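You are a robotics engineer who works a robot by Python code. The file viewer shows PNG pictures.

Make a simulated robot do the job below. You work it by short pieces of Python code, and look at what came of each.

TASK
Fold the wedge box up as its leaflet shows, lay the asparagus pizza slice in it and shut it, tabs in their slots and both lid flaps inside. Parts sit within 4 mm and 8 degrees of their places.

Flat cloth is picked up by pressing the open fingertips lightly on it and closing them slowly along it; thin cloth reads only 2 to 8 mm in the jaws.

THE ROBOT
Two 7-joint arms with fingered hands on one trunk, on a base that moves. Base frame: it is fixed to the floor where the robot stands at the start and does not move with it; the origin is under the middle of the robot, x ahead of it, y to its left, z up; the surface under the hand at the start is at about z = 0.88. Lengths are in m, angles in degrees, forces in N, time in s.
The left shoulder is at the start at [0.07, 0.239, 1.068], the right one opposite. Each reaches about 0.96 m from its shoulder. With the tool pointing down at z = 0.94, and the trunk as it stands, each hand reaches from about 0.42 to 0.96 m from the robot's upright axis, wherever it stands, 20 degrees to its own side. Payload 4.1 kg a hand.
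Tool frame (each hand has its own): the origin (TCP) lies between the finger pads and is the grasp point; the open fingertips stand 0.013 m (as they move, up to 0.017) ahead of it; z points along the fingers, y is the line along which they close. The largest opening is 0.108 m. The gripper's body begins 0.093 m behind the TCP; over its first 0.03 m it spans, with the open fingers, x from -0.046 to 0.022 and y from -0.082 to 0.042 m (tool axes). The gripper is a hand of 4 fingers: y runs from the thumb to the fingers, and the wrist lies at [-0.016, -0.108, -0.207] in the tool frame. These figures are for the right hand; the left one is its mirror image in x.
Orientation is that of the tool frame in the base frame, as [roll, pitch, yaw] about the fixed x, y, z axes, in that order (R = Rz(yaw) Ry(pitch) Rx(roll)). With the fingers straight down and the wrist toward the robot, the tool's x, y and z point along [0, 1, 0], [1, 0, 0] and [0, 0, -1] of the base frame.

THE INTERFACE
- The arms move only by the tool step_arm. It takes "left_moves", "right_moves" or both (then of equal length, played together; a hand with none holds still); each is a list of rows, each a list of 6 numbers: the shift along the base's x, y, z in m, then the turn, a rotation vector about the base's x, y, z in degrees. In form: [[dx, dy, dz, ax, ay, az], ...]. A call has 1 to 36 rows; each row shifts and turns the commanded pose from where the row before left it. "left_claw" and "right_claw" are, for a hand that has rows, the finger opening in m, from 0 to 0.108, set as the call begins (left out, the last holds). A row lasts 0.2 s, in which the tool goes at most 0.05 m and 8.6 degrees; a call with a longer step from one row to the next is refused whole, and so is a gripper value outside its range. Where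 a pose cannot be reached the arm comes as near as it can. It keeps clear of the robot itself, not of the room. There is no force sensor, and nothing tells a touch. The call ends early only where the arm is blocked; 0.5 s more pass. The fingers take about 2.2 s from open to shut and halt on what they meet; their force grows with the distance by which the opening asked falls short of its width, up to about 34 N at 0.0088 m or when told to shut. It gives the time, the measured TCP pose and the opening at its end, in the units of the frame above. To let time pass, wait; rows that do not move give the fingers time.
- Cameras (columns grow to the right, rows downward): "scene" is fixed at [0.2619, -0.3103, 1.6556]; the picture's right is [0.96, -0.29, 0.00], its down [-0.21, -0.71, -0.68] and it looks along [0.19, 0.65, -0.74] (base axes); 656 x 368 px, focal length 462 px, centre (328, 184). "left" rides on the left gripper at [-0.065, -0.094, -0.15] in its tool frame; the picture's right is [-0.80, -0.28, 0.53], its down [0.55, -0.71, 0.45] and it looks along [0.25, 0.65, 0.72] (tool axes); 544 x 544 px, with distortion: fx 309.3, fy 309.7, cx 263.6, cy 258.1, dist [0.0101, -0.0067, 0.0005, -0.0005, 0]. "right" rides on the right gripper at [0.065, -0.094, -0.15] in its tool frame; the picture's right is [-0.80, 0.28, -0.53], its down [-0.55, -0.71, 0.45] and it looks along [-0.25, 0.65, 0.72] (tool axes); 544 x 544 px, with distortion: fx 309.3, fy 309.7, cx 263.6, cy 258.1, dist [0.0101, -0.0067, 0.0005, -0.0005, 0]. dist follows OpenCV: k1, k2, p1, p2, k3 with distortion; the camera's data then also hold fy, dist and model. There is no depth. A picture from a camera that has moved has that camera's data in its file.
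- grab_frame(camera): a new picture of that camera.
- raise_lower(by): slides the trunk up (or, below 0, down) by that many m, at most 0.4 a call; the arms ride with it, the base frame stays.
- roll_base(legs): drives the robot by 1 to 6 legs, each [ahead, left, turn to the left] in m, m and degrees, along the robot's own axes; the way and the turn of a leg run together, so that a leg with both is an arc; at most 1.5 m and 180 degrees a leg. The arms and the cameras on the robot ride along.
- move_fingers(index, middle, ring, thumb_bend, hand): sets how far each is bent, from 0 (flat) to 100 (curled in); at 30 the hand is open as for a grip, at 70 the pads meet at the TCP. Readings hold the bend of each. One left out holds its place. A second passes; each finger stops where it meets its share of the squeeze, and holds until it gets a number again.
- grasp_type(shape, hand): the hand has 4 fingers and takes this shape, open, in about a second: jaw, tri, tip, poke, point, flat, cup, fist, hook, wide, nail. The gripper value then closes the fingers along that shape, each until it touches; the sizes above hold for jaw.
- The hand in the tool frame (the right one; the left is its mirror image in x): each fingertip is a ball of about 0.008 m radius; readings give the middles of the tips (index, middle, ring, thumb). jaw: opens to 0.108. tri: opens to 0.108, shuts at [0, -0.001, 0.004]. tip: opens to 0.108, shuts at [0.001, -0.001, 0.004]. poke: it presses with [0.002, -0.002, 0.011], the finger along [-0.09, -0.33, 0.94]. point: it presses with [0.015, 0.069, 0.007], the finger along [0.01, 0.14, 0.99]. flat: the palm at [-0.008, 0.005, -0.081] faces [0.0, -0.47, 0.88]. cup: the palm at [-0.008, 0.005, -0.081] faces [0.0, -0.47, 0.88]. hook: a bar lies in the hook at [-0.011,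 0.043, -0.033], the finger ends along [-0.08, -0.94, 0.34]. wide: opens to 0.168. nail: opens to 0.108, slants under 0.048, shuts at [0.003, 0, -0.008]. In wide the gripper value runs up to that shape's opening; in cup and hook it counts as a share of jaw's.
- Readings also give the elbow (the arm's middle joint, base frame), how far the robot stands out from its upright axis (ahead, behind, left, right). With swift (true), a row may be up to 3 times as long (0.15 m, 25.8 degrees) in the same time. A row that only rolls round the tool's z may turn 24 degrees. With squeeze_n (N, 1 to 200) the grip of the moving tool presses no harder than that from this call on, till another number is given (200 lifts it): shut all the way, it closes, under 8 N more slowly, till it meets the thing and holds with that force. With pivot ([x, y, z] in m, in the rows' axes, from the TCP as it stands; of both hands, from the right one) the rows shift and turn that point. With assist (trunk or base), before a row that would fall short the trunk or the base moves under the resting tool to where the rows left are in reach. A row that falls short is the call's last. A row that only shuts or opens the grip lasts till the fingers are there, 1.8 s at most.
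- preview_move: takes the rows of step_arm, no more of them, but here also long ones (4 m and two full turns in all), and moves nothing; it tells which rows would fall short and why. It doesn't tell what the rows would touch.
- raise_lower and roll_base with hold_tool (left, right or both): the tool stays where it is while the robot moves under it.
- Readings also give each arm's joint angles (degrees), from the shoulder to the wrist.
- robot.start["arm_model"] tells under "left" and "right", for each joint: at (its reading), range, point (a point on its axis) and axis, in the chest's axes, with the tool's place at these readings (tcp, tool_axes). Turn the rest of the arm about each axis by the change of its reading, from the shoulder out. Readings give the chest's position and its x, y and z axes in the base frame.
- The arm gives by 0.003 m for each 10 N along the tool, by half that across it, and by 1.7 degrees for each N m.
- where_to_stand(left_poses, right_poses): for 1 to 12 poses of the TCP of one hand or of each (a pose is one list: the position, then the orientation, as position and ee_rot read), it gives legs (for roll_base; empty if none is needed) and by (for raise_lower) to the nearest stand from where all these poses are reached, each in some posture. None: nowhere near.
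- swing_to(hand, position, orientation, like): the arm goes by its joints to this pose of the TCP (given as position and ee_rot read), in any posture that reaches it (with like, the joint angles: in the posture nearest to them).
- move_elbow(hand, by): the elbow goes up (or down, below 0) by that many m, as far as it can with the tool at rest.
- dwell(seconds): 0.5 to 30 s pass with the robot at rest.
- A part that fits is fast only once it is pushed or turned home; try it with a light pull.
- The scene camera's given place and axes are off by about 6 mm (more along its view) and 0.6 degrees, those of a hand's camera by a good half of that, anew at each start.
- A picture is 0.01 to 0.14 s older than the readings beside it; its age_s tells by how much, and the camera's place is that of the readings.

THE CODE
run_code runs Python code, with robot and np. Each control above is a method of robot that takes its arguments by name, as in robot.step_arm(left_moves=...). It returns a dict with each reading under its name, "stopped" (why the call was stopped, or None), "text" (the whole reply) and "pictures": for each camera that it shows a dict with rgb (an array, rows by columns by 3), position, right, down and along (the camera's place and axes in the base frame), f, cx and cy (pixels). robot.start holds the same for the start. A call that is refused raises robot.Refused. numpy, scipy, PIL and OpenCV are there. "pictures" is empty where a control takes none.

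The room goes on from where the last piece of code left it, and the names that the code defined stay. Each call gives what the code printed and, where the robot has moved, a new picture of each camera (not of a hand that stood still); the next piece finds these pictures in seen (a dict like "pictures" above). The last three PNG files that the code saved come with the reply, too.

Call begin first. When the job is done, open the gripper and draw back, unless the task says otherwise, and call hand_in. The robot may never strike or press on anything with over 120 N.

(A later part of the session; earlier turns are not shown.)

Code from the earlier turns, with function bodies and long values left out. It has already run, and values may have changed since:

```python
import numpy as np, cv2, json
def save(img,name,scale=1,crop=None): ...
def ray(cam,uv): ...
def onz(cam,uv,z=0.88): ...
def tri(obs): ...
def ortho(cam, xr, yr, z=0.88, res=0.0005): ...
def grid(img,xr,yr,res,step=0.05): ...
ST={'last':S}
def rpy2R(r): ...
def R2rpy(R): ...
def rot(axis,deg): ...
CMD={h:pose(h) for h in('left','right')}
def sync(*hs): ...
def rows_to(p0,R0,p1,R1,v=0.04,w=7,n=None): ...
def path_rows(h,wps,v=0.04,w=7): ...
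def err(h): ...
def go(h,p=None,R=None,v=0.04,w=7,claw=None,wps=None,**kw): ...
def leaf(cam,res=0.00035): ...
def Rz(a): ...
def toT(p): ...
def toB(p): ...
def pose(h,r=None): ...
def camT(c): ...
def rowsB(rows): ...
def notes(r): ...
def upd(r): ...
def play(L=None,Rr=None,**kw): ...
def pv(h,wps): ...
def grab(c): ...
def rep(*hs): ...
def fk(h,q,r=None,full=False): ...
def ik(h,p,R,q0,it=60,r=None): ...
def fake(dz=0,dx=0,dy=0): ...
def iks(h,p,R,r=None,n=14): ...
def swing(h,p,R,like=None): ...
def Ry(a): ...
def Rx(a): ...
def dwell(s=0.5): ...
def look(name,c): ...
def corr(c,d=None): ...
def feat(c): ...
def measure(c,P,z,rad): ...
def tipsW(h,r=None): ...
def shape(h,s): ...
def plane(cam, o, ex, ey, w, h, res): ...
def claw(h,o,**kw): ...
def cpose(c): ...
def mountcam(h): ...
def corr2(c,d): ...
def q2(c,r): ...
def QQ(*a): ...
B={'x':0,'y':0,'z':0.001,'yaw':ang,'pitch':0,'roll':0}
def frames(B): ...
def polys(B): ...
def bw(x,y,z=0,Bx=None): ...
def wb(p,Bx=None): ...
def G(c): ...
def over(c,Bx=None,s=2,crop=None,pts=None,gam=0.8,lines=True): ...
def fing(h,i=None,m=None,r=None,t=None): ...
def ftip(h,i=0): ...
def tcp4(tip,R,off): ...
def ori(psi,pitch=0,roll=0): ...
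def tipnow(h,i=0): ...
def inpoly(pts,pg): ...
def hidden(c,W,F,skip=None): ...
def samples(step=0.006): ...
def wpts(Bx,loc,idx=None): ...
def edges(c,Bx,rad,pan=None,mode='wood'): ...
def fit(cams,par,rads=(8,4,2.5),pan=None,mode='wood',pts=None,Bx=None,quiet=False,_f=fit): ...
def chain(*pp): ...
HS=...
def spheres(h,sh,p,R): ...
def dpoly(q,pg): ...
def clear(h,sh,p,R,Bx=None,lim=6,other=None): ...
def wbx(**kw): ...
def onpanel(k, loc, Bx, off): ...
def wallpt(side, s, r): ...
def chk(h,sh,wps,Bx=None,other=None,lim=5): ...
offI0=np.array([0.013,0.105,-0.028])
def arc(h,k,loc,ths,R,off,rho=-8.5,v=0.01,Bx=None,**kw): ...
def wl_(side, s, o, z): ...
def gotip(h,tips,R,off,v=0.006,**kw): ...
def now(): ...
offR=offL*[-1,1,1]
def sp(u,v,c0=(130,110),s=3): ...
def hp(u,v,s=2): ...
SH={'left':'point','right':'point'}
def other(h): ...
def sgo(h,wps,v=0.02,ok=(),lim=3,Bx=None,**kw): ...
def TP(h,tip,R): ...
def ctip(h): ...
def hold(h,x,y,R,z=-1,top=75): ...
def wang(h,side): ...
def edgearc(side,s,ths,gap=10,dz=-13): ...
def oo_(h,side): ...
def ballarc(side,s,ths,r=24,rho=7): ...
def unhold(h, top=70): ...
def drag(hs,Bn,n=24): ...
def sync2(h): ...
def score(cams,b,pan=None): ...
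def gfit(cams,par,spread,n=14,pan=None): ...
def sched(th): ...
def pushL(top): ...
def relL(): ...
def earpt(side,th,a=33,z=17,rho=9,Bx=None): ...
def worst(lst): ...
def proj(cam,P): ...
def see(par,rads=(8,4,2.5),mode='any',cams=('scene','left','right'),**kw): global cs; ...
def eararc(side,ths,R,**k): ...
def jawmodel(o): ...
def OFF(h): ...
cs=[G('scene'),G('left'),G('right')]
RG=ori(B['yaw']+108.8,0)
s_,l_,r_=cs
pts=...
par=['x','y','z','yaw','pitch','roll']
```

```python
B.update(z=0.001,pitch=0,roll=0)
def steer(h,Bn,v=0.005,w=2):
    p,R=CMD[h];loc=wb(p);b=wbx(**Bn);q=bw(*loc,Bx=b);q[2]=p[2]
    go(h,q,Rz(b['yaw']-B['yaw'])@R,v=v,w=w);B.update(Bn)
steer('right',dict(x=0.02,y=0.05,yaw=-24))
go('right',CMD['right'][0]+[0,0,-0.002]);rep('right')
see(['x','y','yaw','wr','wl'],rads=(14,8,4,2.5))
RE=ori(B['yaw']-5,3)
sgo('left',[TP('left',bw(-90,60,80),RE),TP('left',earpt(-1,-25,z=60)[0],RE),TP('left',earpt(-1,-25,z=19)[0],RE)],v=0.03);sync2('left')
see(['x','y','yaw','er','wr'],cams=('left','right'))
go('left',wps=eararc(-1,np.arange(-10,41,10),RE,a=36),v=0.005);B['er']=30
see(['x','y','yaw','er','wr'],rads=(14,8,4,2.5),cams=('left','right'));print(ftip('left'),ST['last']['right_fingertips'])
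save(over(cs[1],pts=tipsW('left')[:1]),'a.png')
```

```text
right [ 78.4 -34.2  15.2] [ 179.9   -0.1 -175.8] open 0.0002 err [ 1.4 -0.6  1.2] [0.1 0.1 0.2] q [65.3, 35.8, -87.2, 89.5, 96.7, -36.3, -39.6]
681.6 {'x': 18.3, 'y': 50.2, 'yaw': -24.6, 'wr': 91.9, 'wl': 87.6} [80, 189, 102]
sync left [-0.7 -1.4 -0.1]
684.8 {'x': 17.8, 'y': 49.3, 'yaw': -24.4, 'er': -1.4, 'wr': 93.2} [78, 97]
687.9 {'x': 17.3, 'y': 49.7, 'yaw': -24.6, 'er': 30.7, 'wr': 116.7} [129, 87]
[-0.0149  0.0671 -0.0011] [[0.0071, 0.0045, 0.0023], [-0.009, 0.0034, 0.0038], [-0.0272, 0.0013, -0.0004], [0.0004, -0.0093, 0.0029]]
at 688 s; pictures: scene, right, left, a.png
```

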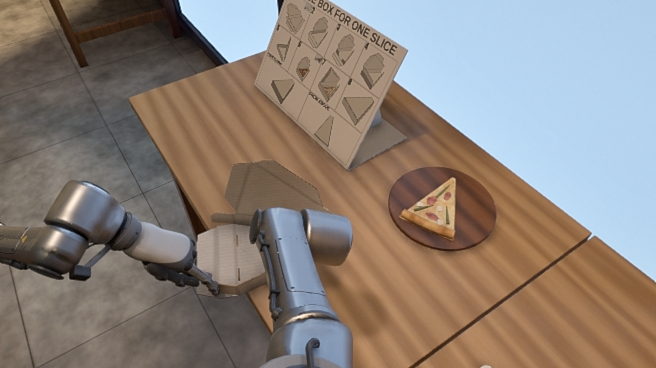

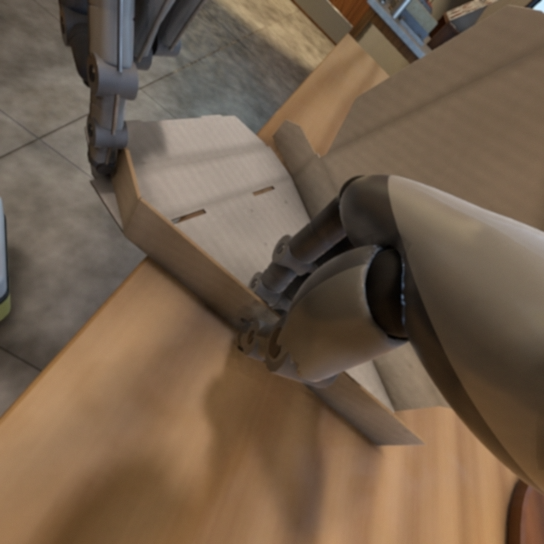

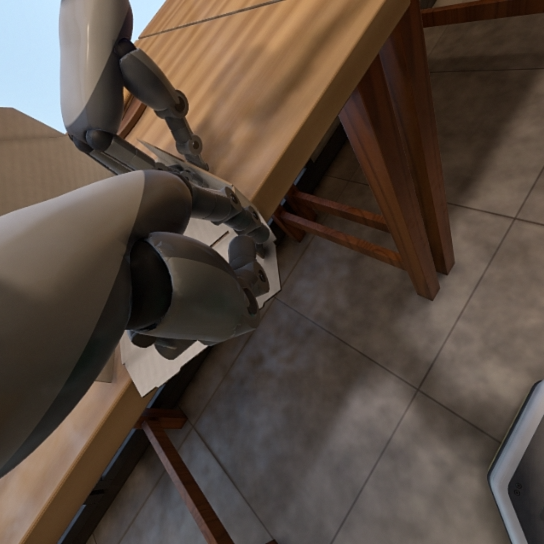

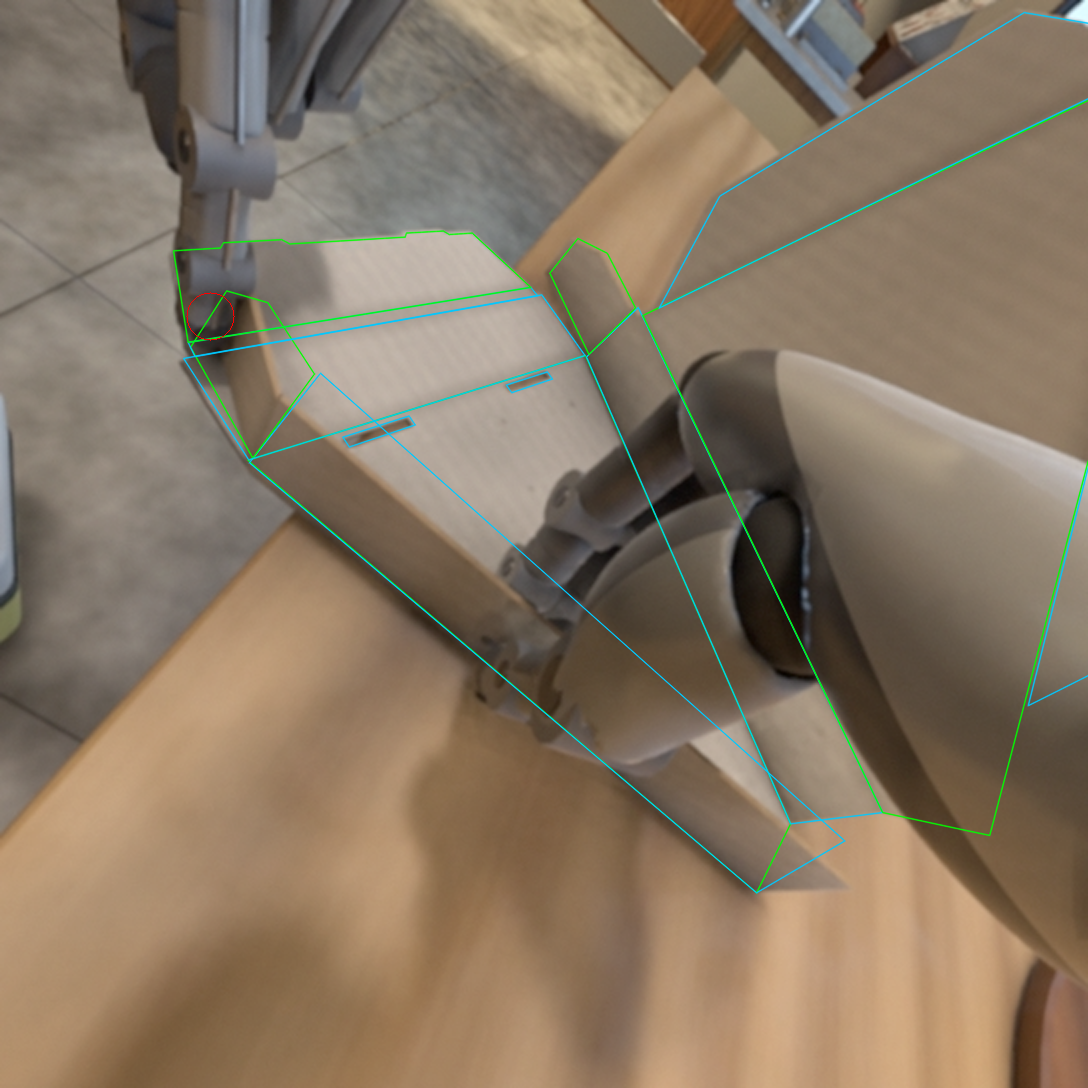

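```python
B['wr']=91
def earview(c,pts=None): return over(c,crop=(60,60,360,260),s=3,pts=pts)
go('left',wps=eararc(-1,np.arange(50,101,10),RE,a=36),v=0.005);B['er']=100
see(['x','y','yaw'],cams=('left','right'),pan=['base','wr','ri','ro','lid','fr']);i1=earview(cs[1],tipsW('left')[:1])
go('left',wps=eararc(-1,np.arange(110,151,10),RE,a=36),v=0.005);B['er']=150
see(['x','y','yaw'],cams=('left','right'),pan=['base','wr','ri','ro','lid','fr']);i2=earview(cs[1],tipsW('left')[:1]);print(ftip('left'))
go('left',wps=eararc(-1,np.arange(140,59,-10),RE,a=36),v=0.005);B['er']=105
see(['x','y','yaw'],cams=('left','right'),pan=['base','wr','ri','ro','lid','fr']);i3=earview(cs[1],tipsW('left')[:1])
save(np.vstack([i1,i2]),'a.png');save(i3,'b.png')
```

```text
690.8 {'x': 17.7, 'y': 50.0, 'yaw': -24.7} [92, 82]
693.4 {'x': 18.3, 'y': 47.1, 'yaw': -23.6} [104, 78]
[-0.0142  0.0671  0.    ]
697.4 {'x': 15.1, 'y': 48.6, 'yaw': -23.8} [88, 77]
at 697 s; pictures: scene, left, a.png, b.png
```

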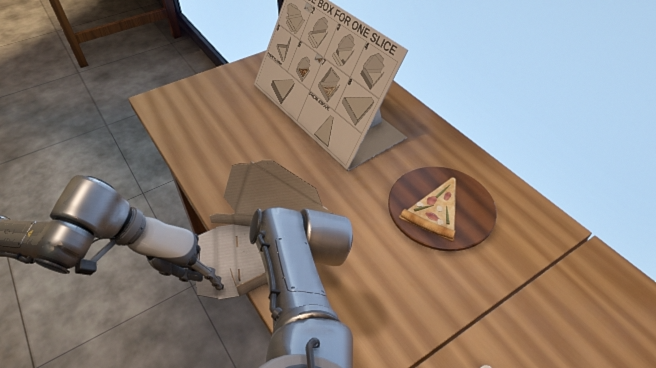

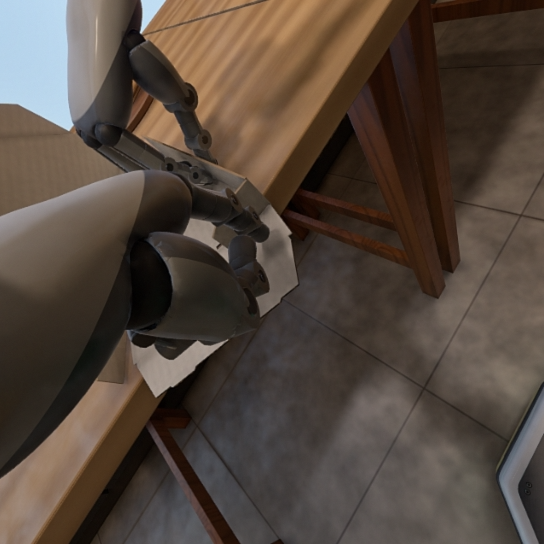

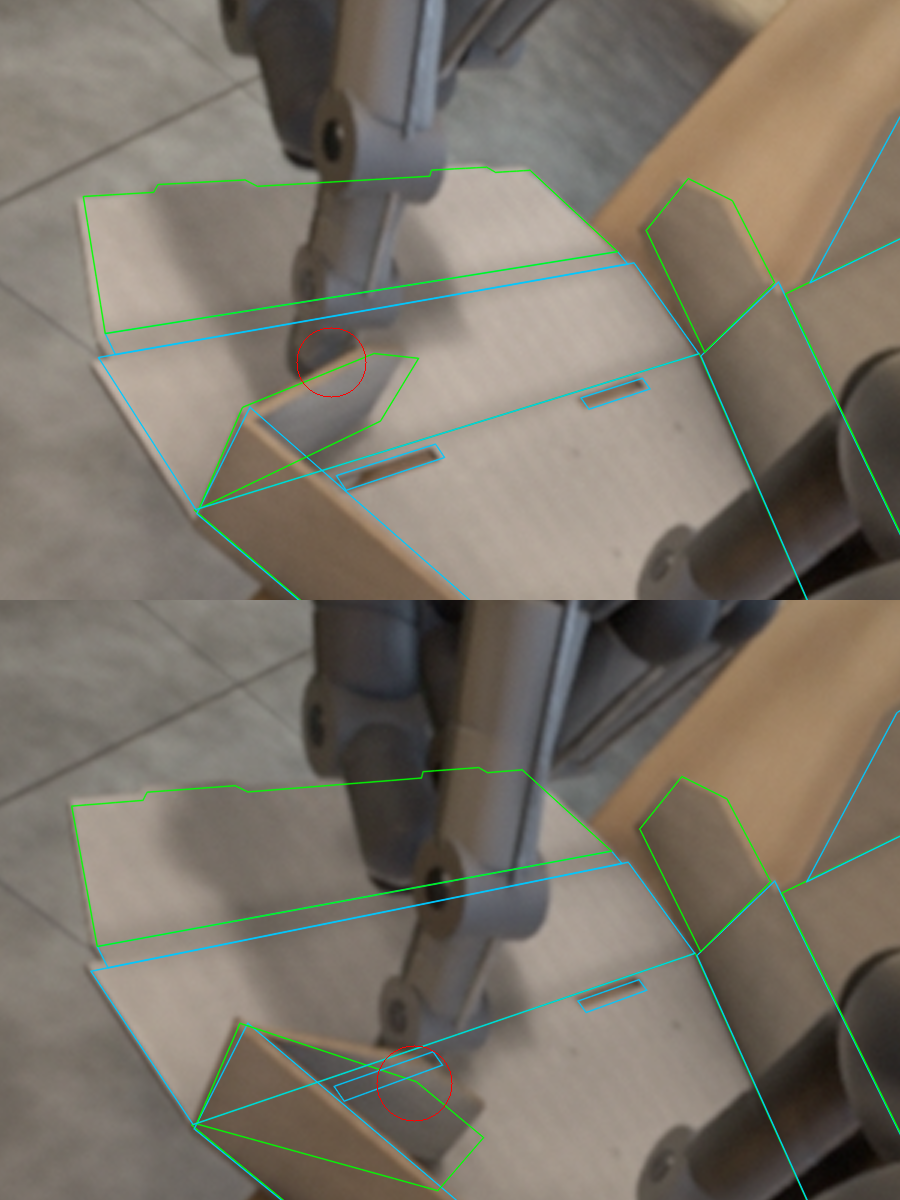

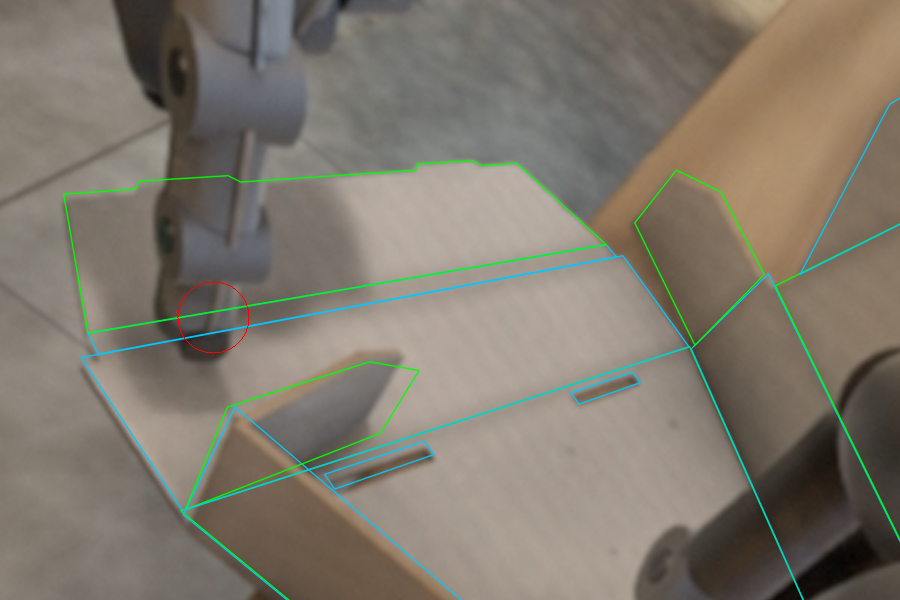

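```python
BP=['base','wr','ri','ro','lid','fr','fs']
go('left',wps=eararc(-1,list(np.arange(80,161,10))+[162],RE,a=36),v=0.005);B['er']=155
see(['x','y','yaw'],cams=('left','right'),pan=BP);i2=earview(cs[1],tipsW('left')[:1]);print(ftip('left'))
go('left',wps=eararc(-1,np.arange(150,69,-10),RE,a=36),v=0.005);B['er']=110
go('left',wps=[TP('left',bw(-45,-50,25),RE),TP('left',bw(-45,20,70),RE)],v=0.015)
see(['x','y','yaw'],pan=BP);see(['er'],pan=['er'],cams=('left','right'))
save(np.vstack([i2,earview(cs[1])]),'a.png');save(over(cs[0]),'b.png')
```

```text
701.9 {'x': 14.0, 'y': 41.9, 'yaw': -20.1} [117, 90]
[-0.0148  0.063   0.0007]
708.1 {'x': 11.4, 'y': 43.3, 'yaw': -19.3} [86, 138, 94]
708.1 {'er': 106.3} [21, 12]
at 708 s; pictures: scene, left, a.png, b.png
```

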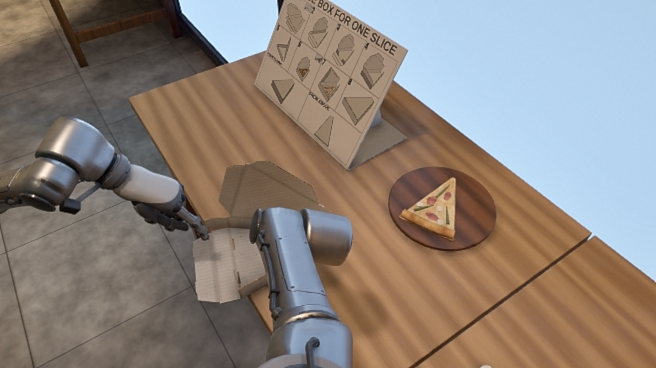

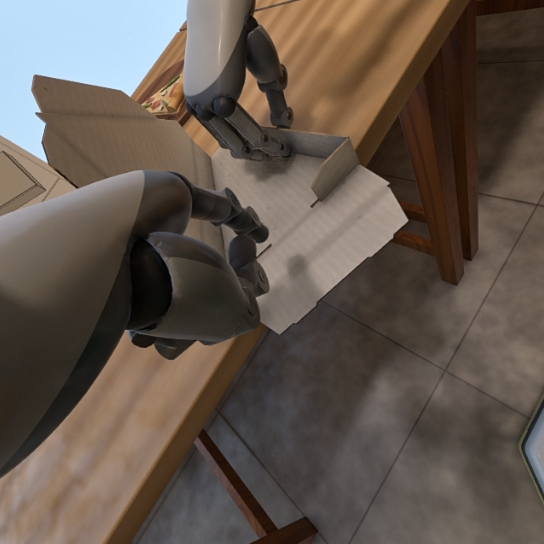

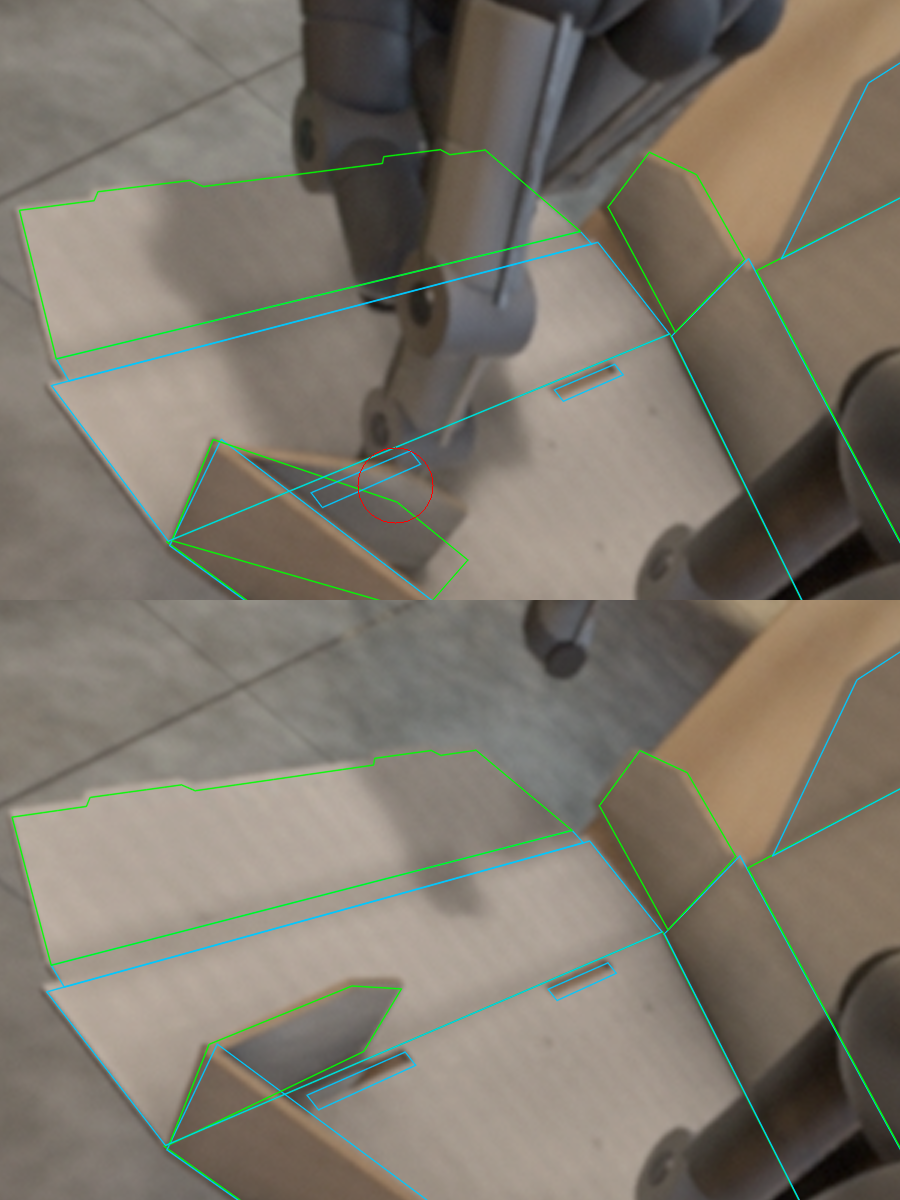

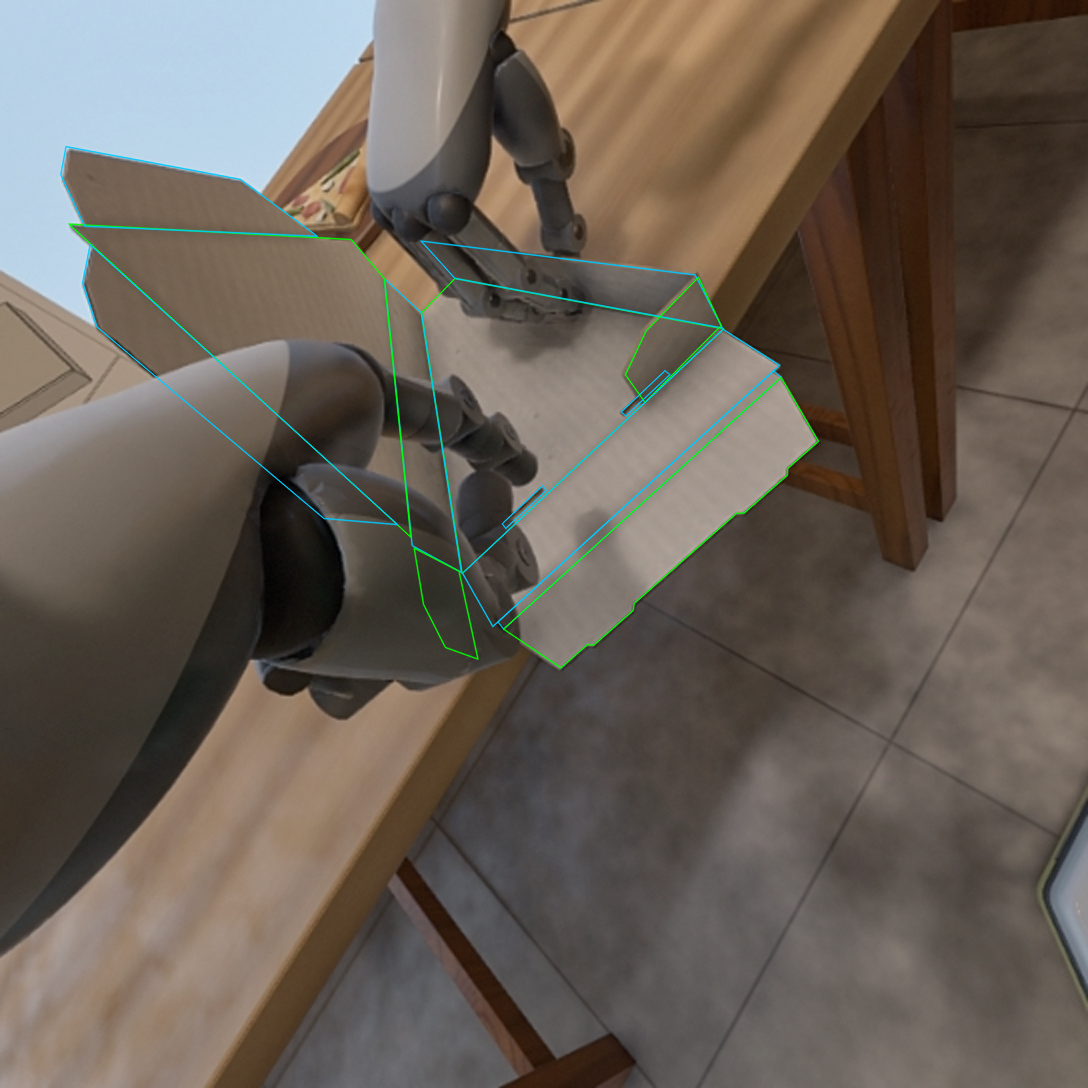

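```python
see(['x','y','yaw','wl','lid'],pan=BP+['wl'])
for ps,ro in((5,10),(10,12),(15,10)):
    L=[];R=ori(B['yaw']+ps,3,ro)
    for th in range(-24,161,8):
        t,b=earpt(1,th,z=19,a=36);b['wl']=B['wl'];b['el']=max(th,0);L.append(clear('left','point',*TP('left',t,R),b,other=other('left'),lim=9))
    print(ps,ro,worst(L))
REL=ori(B['yaw']+10,3,12)
wps=[TP('left',bw(-75,60,60),REL),TP('left',earpt(1,-25,z=58,a=50)[0],REL),TP('left',earpt(1,-25,z=19,a=38)[0],REL)]
print(pv('left',wps+eararc(1,[0,50,100,150],REL,a=36)),chk('left','point',wps,other=other('left')))
```

```text
708.1 {'x': 11.3, 'y': 43.3, 'yaw': -19.4, 'wl': 87.1, 'lid': 0.8} [89, 145, 95]
5 10 {'idx-el': -4.0, 'idx-ro': 9.0, 'idx-rs': 9.0, 'idx-base': 9.0, 'palm-fr': 8.0}
10 12 {'idx-el': -5.0, 'idx-ro': 9.0, 'idx-rs': 9.0, 'idx-base': 9.0}
15 10 {'idx-el': -4.0, 'idx-ro': 9.0, 'idx-rs': 9.0, 'idx-base': 9.0}
every row is in reach {}
at 708 s; pictures: scene
```

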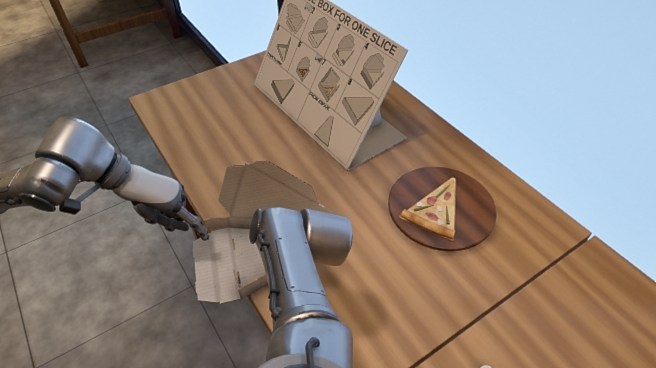

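```python
sgo('left',wps,v=0.02);sync2('left')
def earviewL(c,pts=None): return over(c,crop=(130,40,380,230),s=4,pts=pts)
go('left',wps=eararc(1,np.arange(-10,101,10),REL,a=36),v=0.005);B['el']=97
see(['x','y','yaw','wl'],cams=('scene','right'),pan=BP);i1=earviewL(cs[1],tipsW('left')[:1])
go('left',wps=eararc(1,np.arange(110,151,10),REL,a=36),v=0.004);B['el']=143
see(['x','y','yaw','wl'],cams=('scene','right'),pan=BP);i2=earviewL(cs[1],tipsW('left')[:1]);print(ftip('left'))
save(i1,'a.png');save(i2,'b.png')
```

```text
sync left [ 1.3  0.5 -0.4]
717.0 {'x': 6.1, 'y': 44.6, 'yaw': -16.3, 'wl': 99.0} [36, 46]
719.3 {'x': 2.2, 'y': 42.1, 'yaw': -13.7, 'wl': 100.2} [44, 57]
[-0.0229  0.078  -0.0057]
at 719 s; pictures: scene, left, a.png, b.png
```

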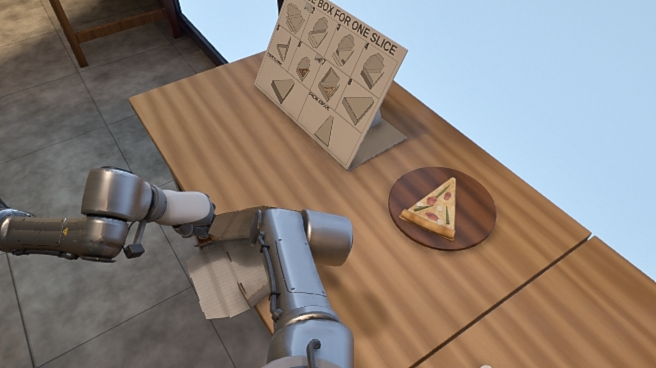

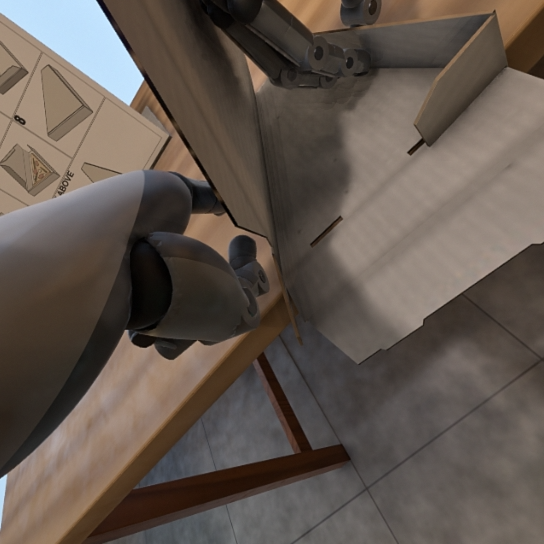

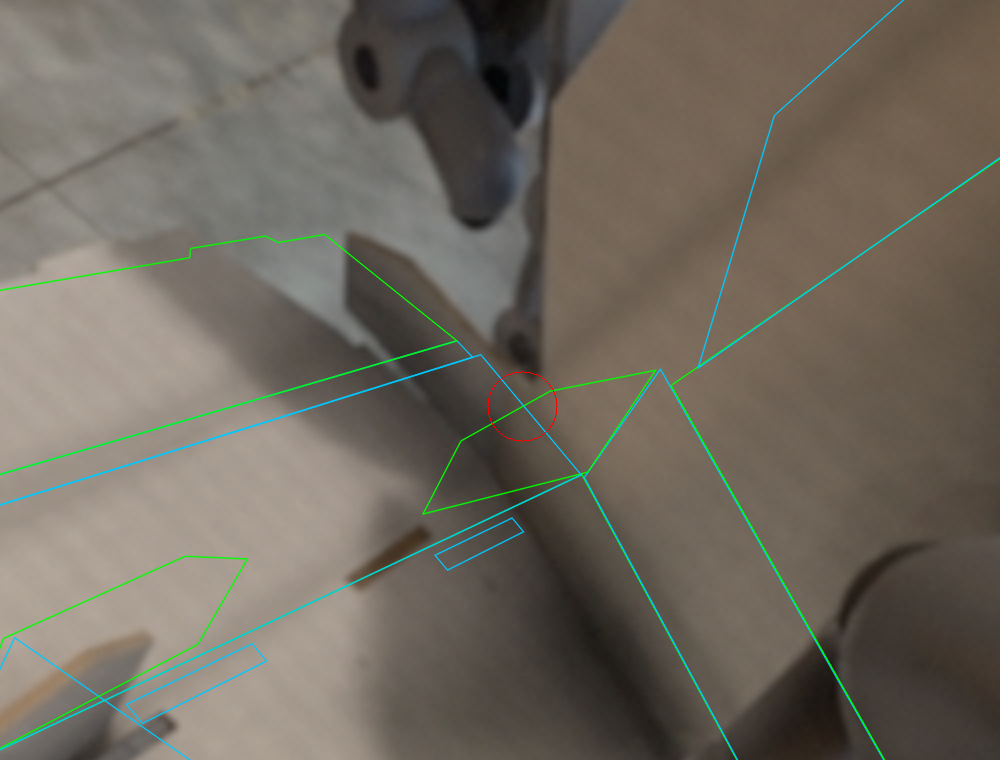

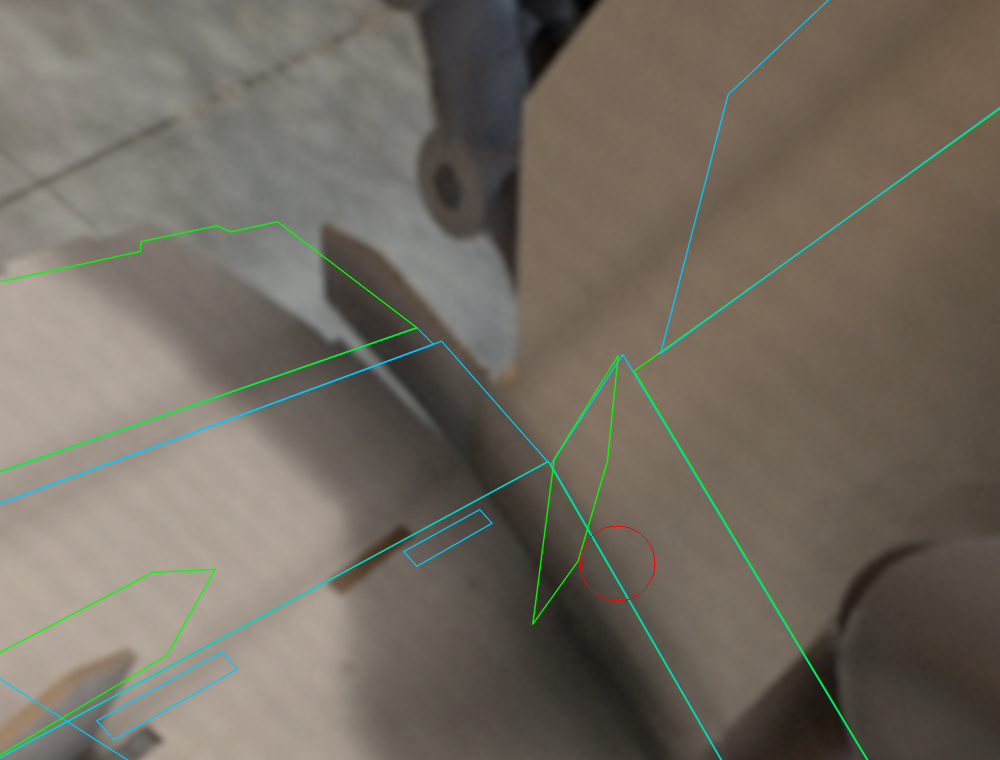

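```python
print(err('left'),err('right'),ST['last']['right_fingertips'])
go('left',wps=[(CMD['left'][0]+[-0.005,0.04,0],None),(CMD['left'][0]+[-0.04,0.08,0.01],None)],v=0.005)
go('left',[-0.11,0.17,0.11],ori(-25,0),v=0.02)
cs=[G('scene'),G('left'),G('right')]
B.update(el=3,wl=90,lid=0,x=0.0,y=0.02,yaw=-3)
gfit(cs,['x','y','yaw','wl'],dict(x=0.012,y=0.012,yaw=6,wl=6),n=10)
fit(cs,['x','y','yaw','wl','lid','el'],mode='any',rads=(6,3))
save(over(cs[1]),'a.png');save(over(cs[2]),'b.png')
```

```text
(array([-1.7,  0.4,  0.2]), array([-0.3, -0.2,  0.6])) (array([ 1.4, -3.2,  1.7]), array([-0.3, -0.1,  0.2])) [[0.0073, -0.0018, 0.001], [-0.0102, -0.0003, 0.0036], [-0.0265, 0.0022, 0.0006], [-0.0003, -0.0147, 0.0036]]
{'x': 11.5, 'y': 40.4, 'yaw': -18.3, 'wl': 93.6} [114, 179, 113]
{'x': 11.5, 'y': 40.4, 'yaw': -18.3, 'wl': 96.0, 'lid': -2.9, 'el': 12.1} [118, 182, 116]
at 726 s; pictures: scene, left, a.png, b.png
```

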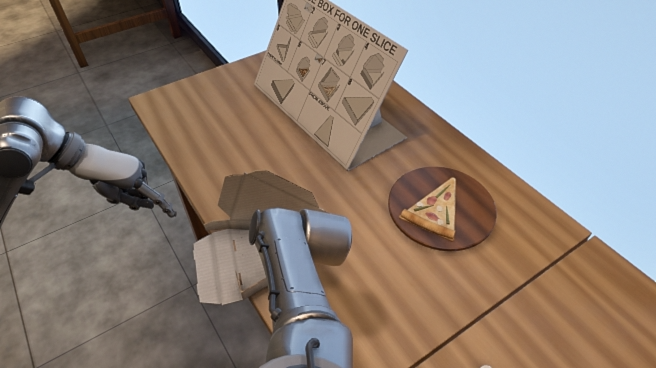

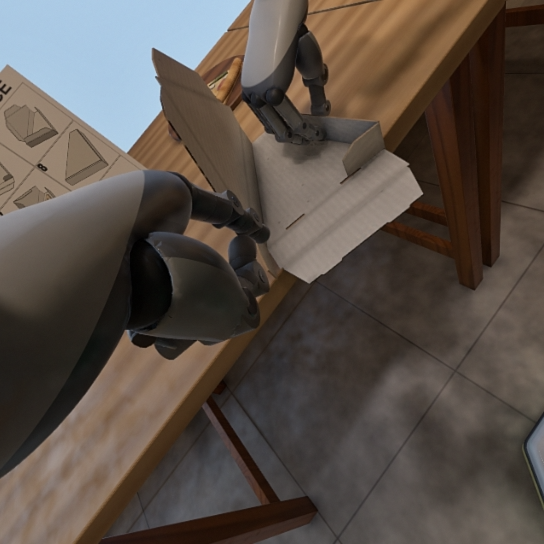

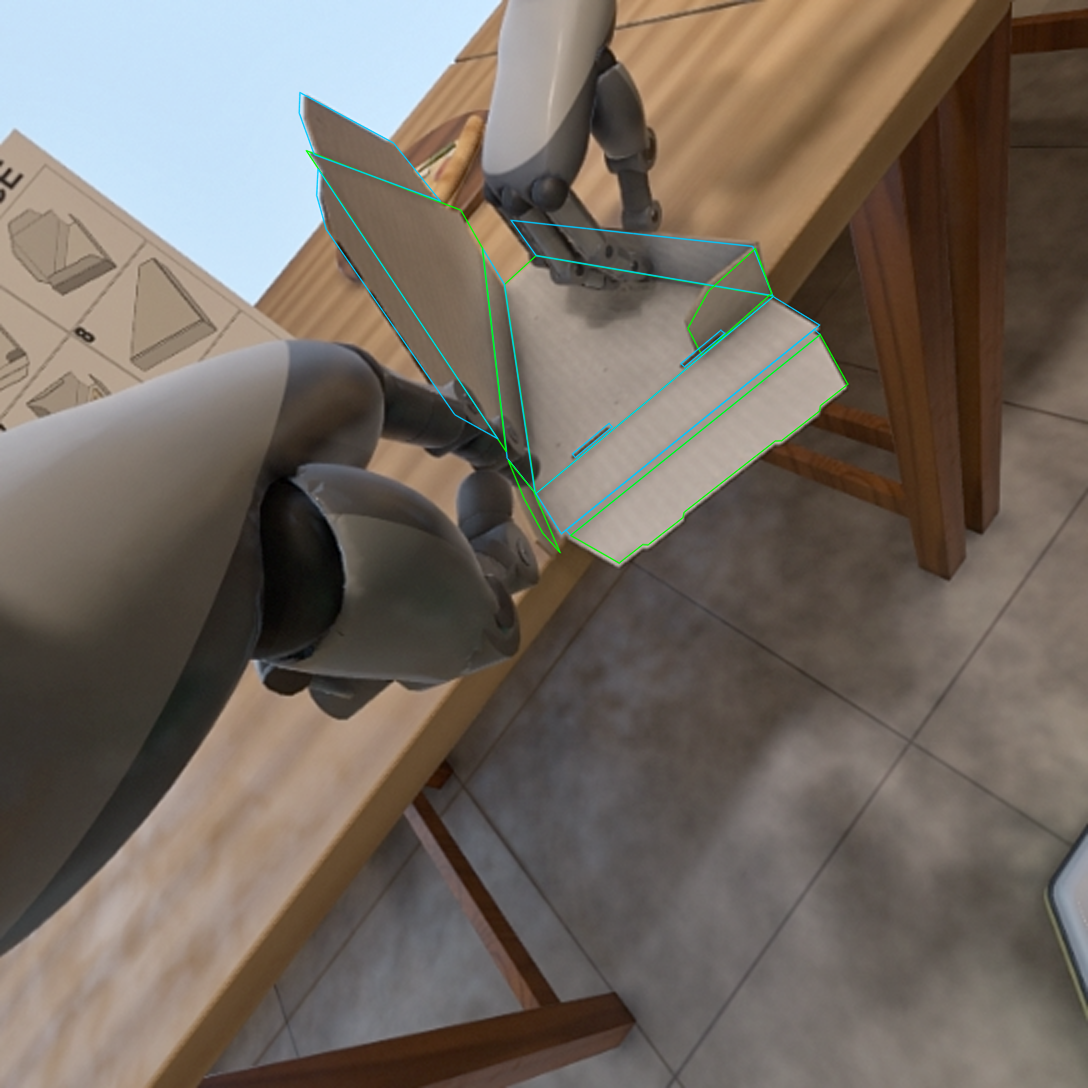

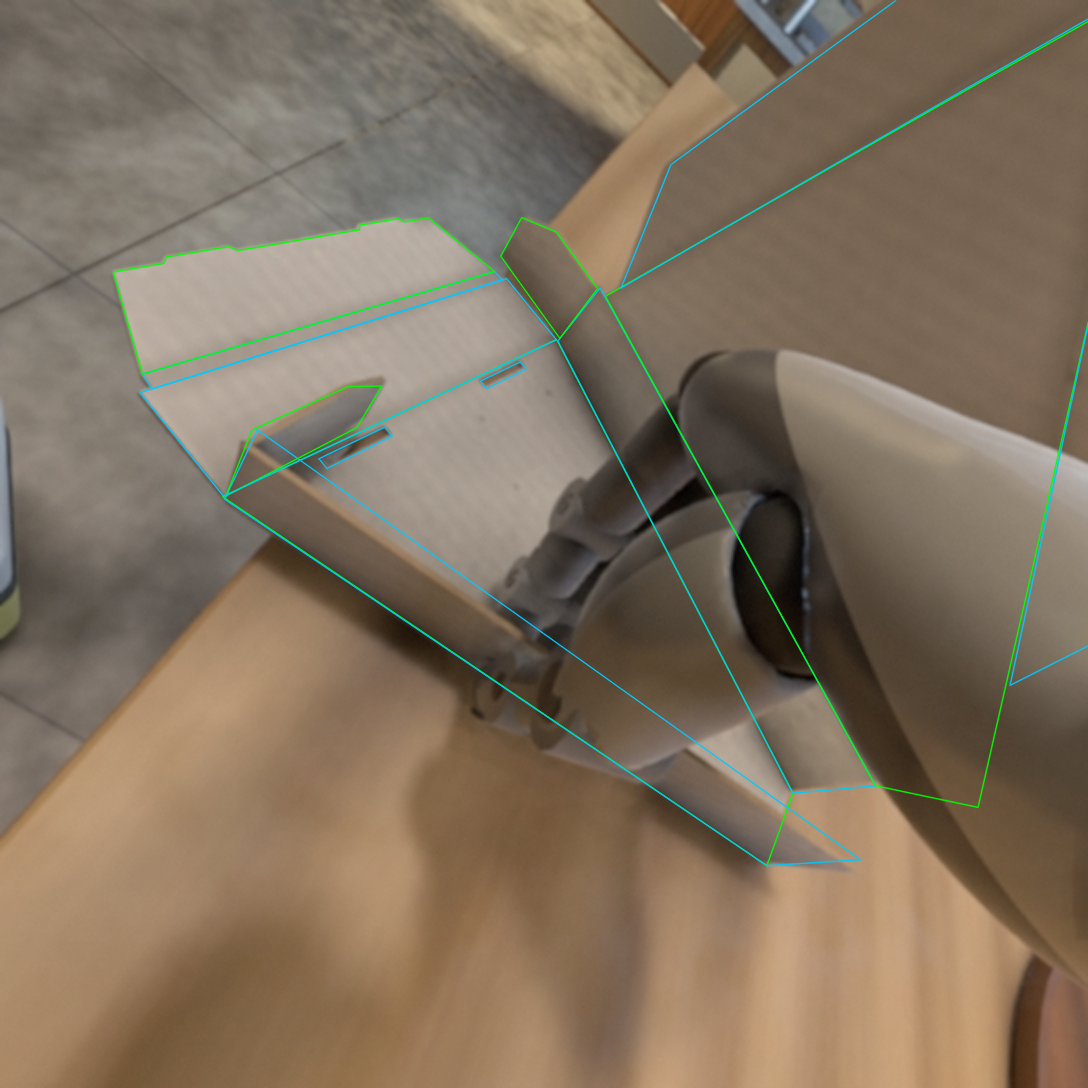

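```python
B['wr']=86
RP=ori(B['yaw']+5,-5,8)
LL=wallpt(1,12,105)
def lidpt(th,rho=8): 
    b=wbx(wl=th,lid=-3);return onpanel('lid',LL,b,rho),b
for th in(96,85):
    t,b=lidpt(th);print(wb(t),clear('left','point',*TP('left',t,RP),b,other=other('left'),lim=12))
sgo('left',[TP('left',bw(-60,60,105),RP),TP('left',lidpt(96,20)[0],RP)]);sync2('left')
go('left',wps=[TP('left',lidpt(th)[0],RP) for th in(96,92,88,85)],v=0.003);B['wl']=86
see(['x','y','yaw','wl'],cams=('scene','right'),rads=(12,6,3))
go('left',wps=[TP('left',lidpt(96,20)[0],RP),TP('left',bw(-60,70,105),RP)],v=0.006)
see(['x','y','yaw','wl','lid'],rads=(12,6,3));save(over(cs[2]),'a.png')
```

```text
[  7.1  66.9 105.4] ['idx-lid 10', 'idx-fr -3']
[ 13.6  86.  106.4] ['idx-lid 10', 'idx-fr -1']
sync left [-1.2 -0.2 -0.2]
731.7 {'x': 12.9, 'y': 41.2, 'yaw': -19.2, 'wl': 90.4} [112, 116]
735.6 {'x': 10.0, 'y': 39.8, 'yaw': -17.6, 'wl': 81.8, 'lid': 1.1} [119, 203, 114]
at 736 s; pictures: scene, left, a.png
```

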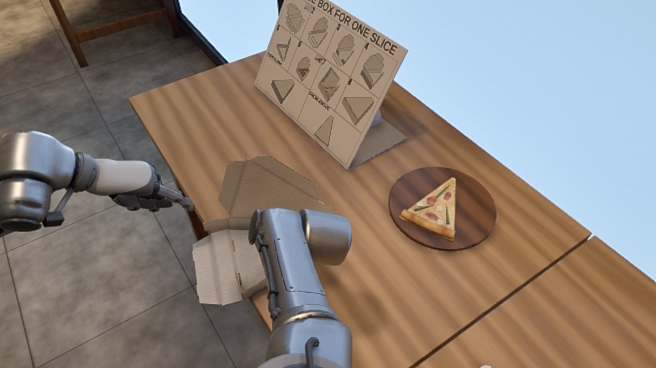

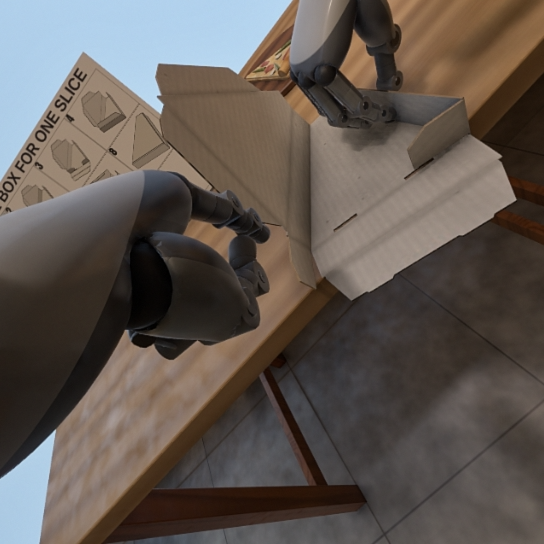

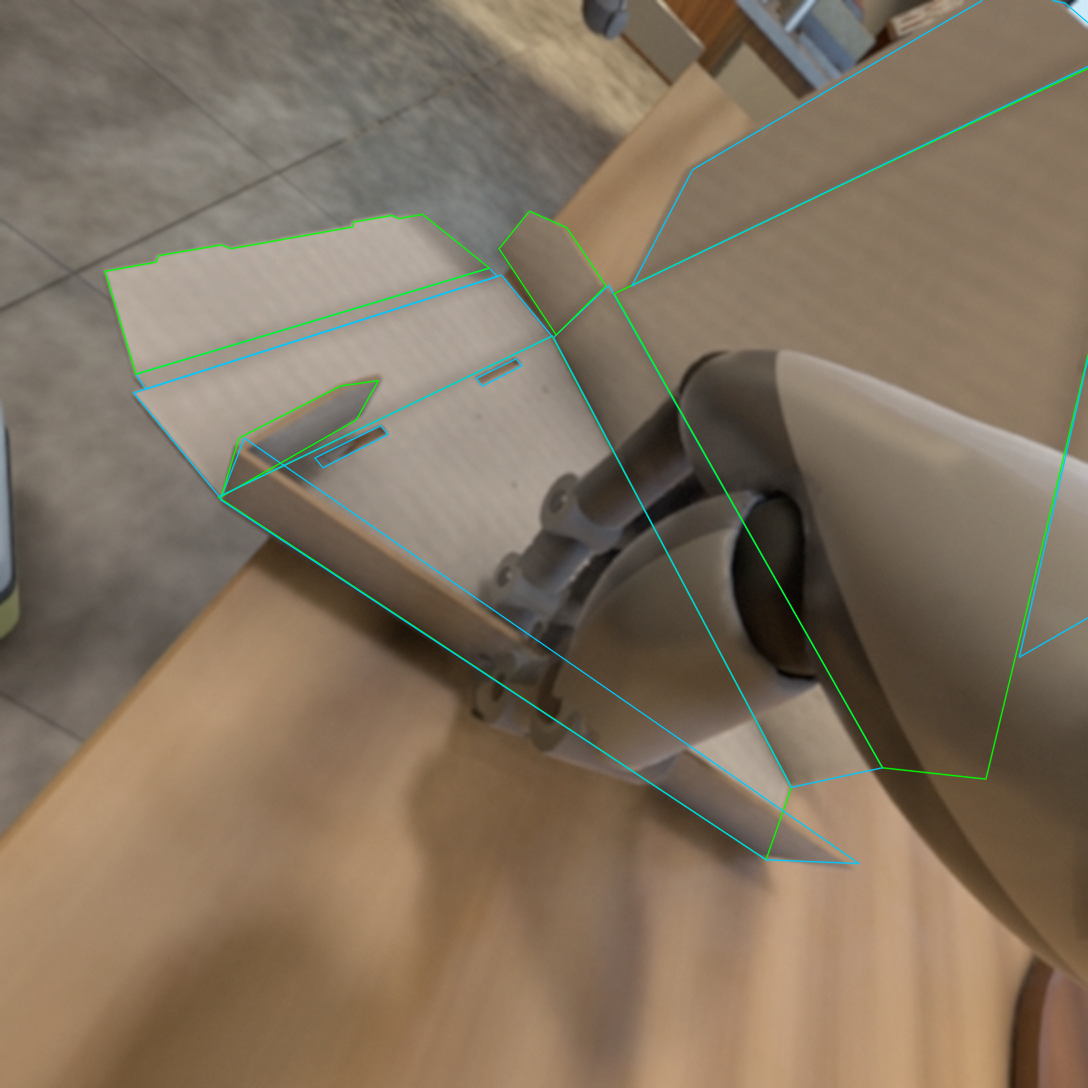

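```python
fing('left',i=0);SH['left']='i0';dwell(0.5)
def ear2(th,a=37,rho=9):
    b=wbx(el=th,wl=np.interp(th,[0,40],[83,87]));t=onpanel('el',wallpt(1,-a,np.interp(th,[10,45],[10,13])),b,-rho);t[2]=max(t[2],0.010)
    R=ori(B['yaw']+np.interp(th,[0,60,130],[-60,-35,0]),14,np.interp(th,[60,130],[0,8]));return TP('left',t,R),b
print(worst([clear('left','i0',*ear2(th)[0],ear2(th)[1],other=other('left'),lim=8) for th in range(-10,150,6)]))
p,R=ear2(-15)[0]
wps=[(p+[-0.02,0.02,0.05],R),(p,R)]
print(pv('left',wps+[ear2(t)[0] for t in(30,60,100,145)]))
sgo('left',wps,ok=('idx-table',));sync2('left')
see(['x','y','yaw','wl','el'],cams=('left','right'))
go('left',wps=[ear2(t)[0] for t in range(0,51,5)],v=0.003,w=3);B['el']=45
see(['x','y','yaw','wl'],cams=('left','right'),pan=BP);print(ftip('left'));save(earviewL(cs[1],tipsW('left')[:1]),'a.png');save(over(cs[0]),'b.png')
```

```text
{'idx-el': 1.0, 'idx-table': 2.0, 'idx-ro': 4.0, 'idx-rs': 4.0, 'idx-ri': 5.0, 'idx-base': 5.0}
every row is in reach
sync left [ 0.9  1.3 -1.2]
741.0 {'x': 12.3, 'y': 42.6, 'yaw': -16.9, 'wl': 82.3, 'el': 5.1} [157, 117]
748.3 {'x': 10.4, 'y': 38.0, 'yaw': -16.3, 'wl': 81.4} [91, 92]
[-0.0069  0.0985 -0.0198]
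at 748 s; pictures: scene, left, a.png, b.png
```

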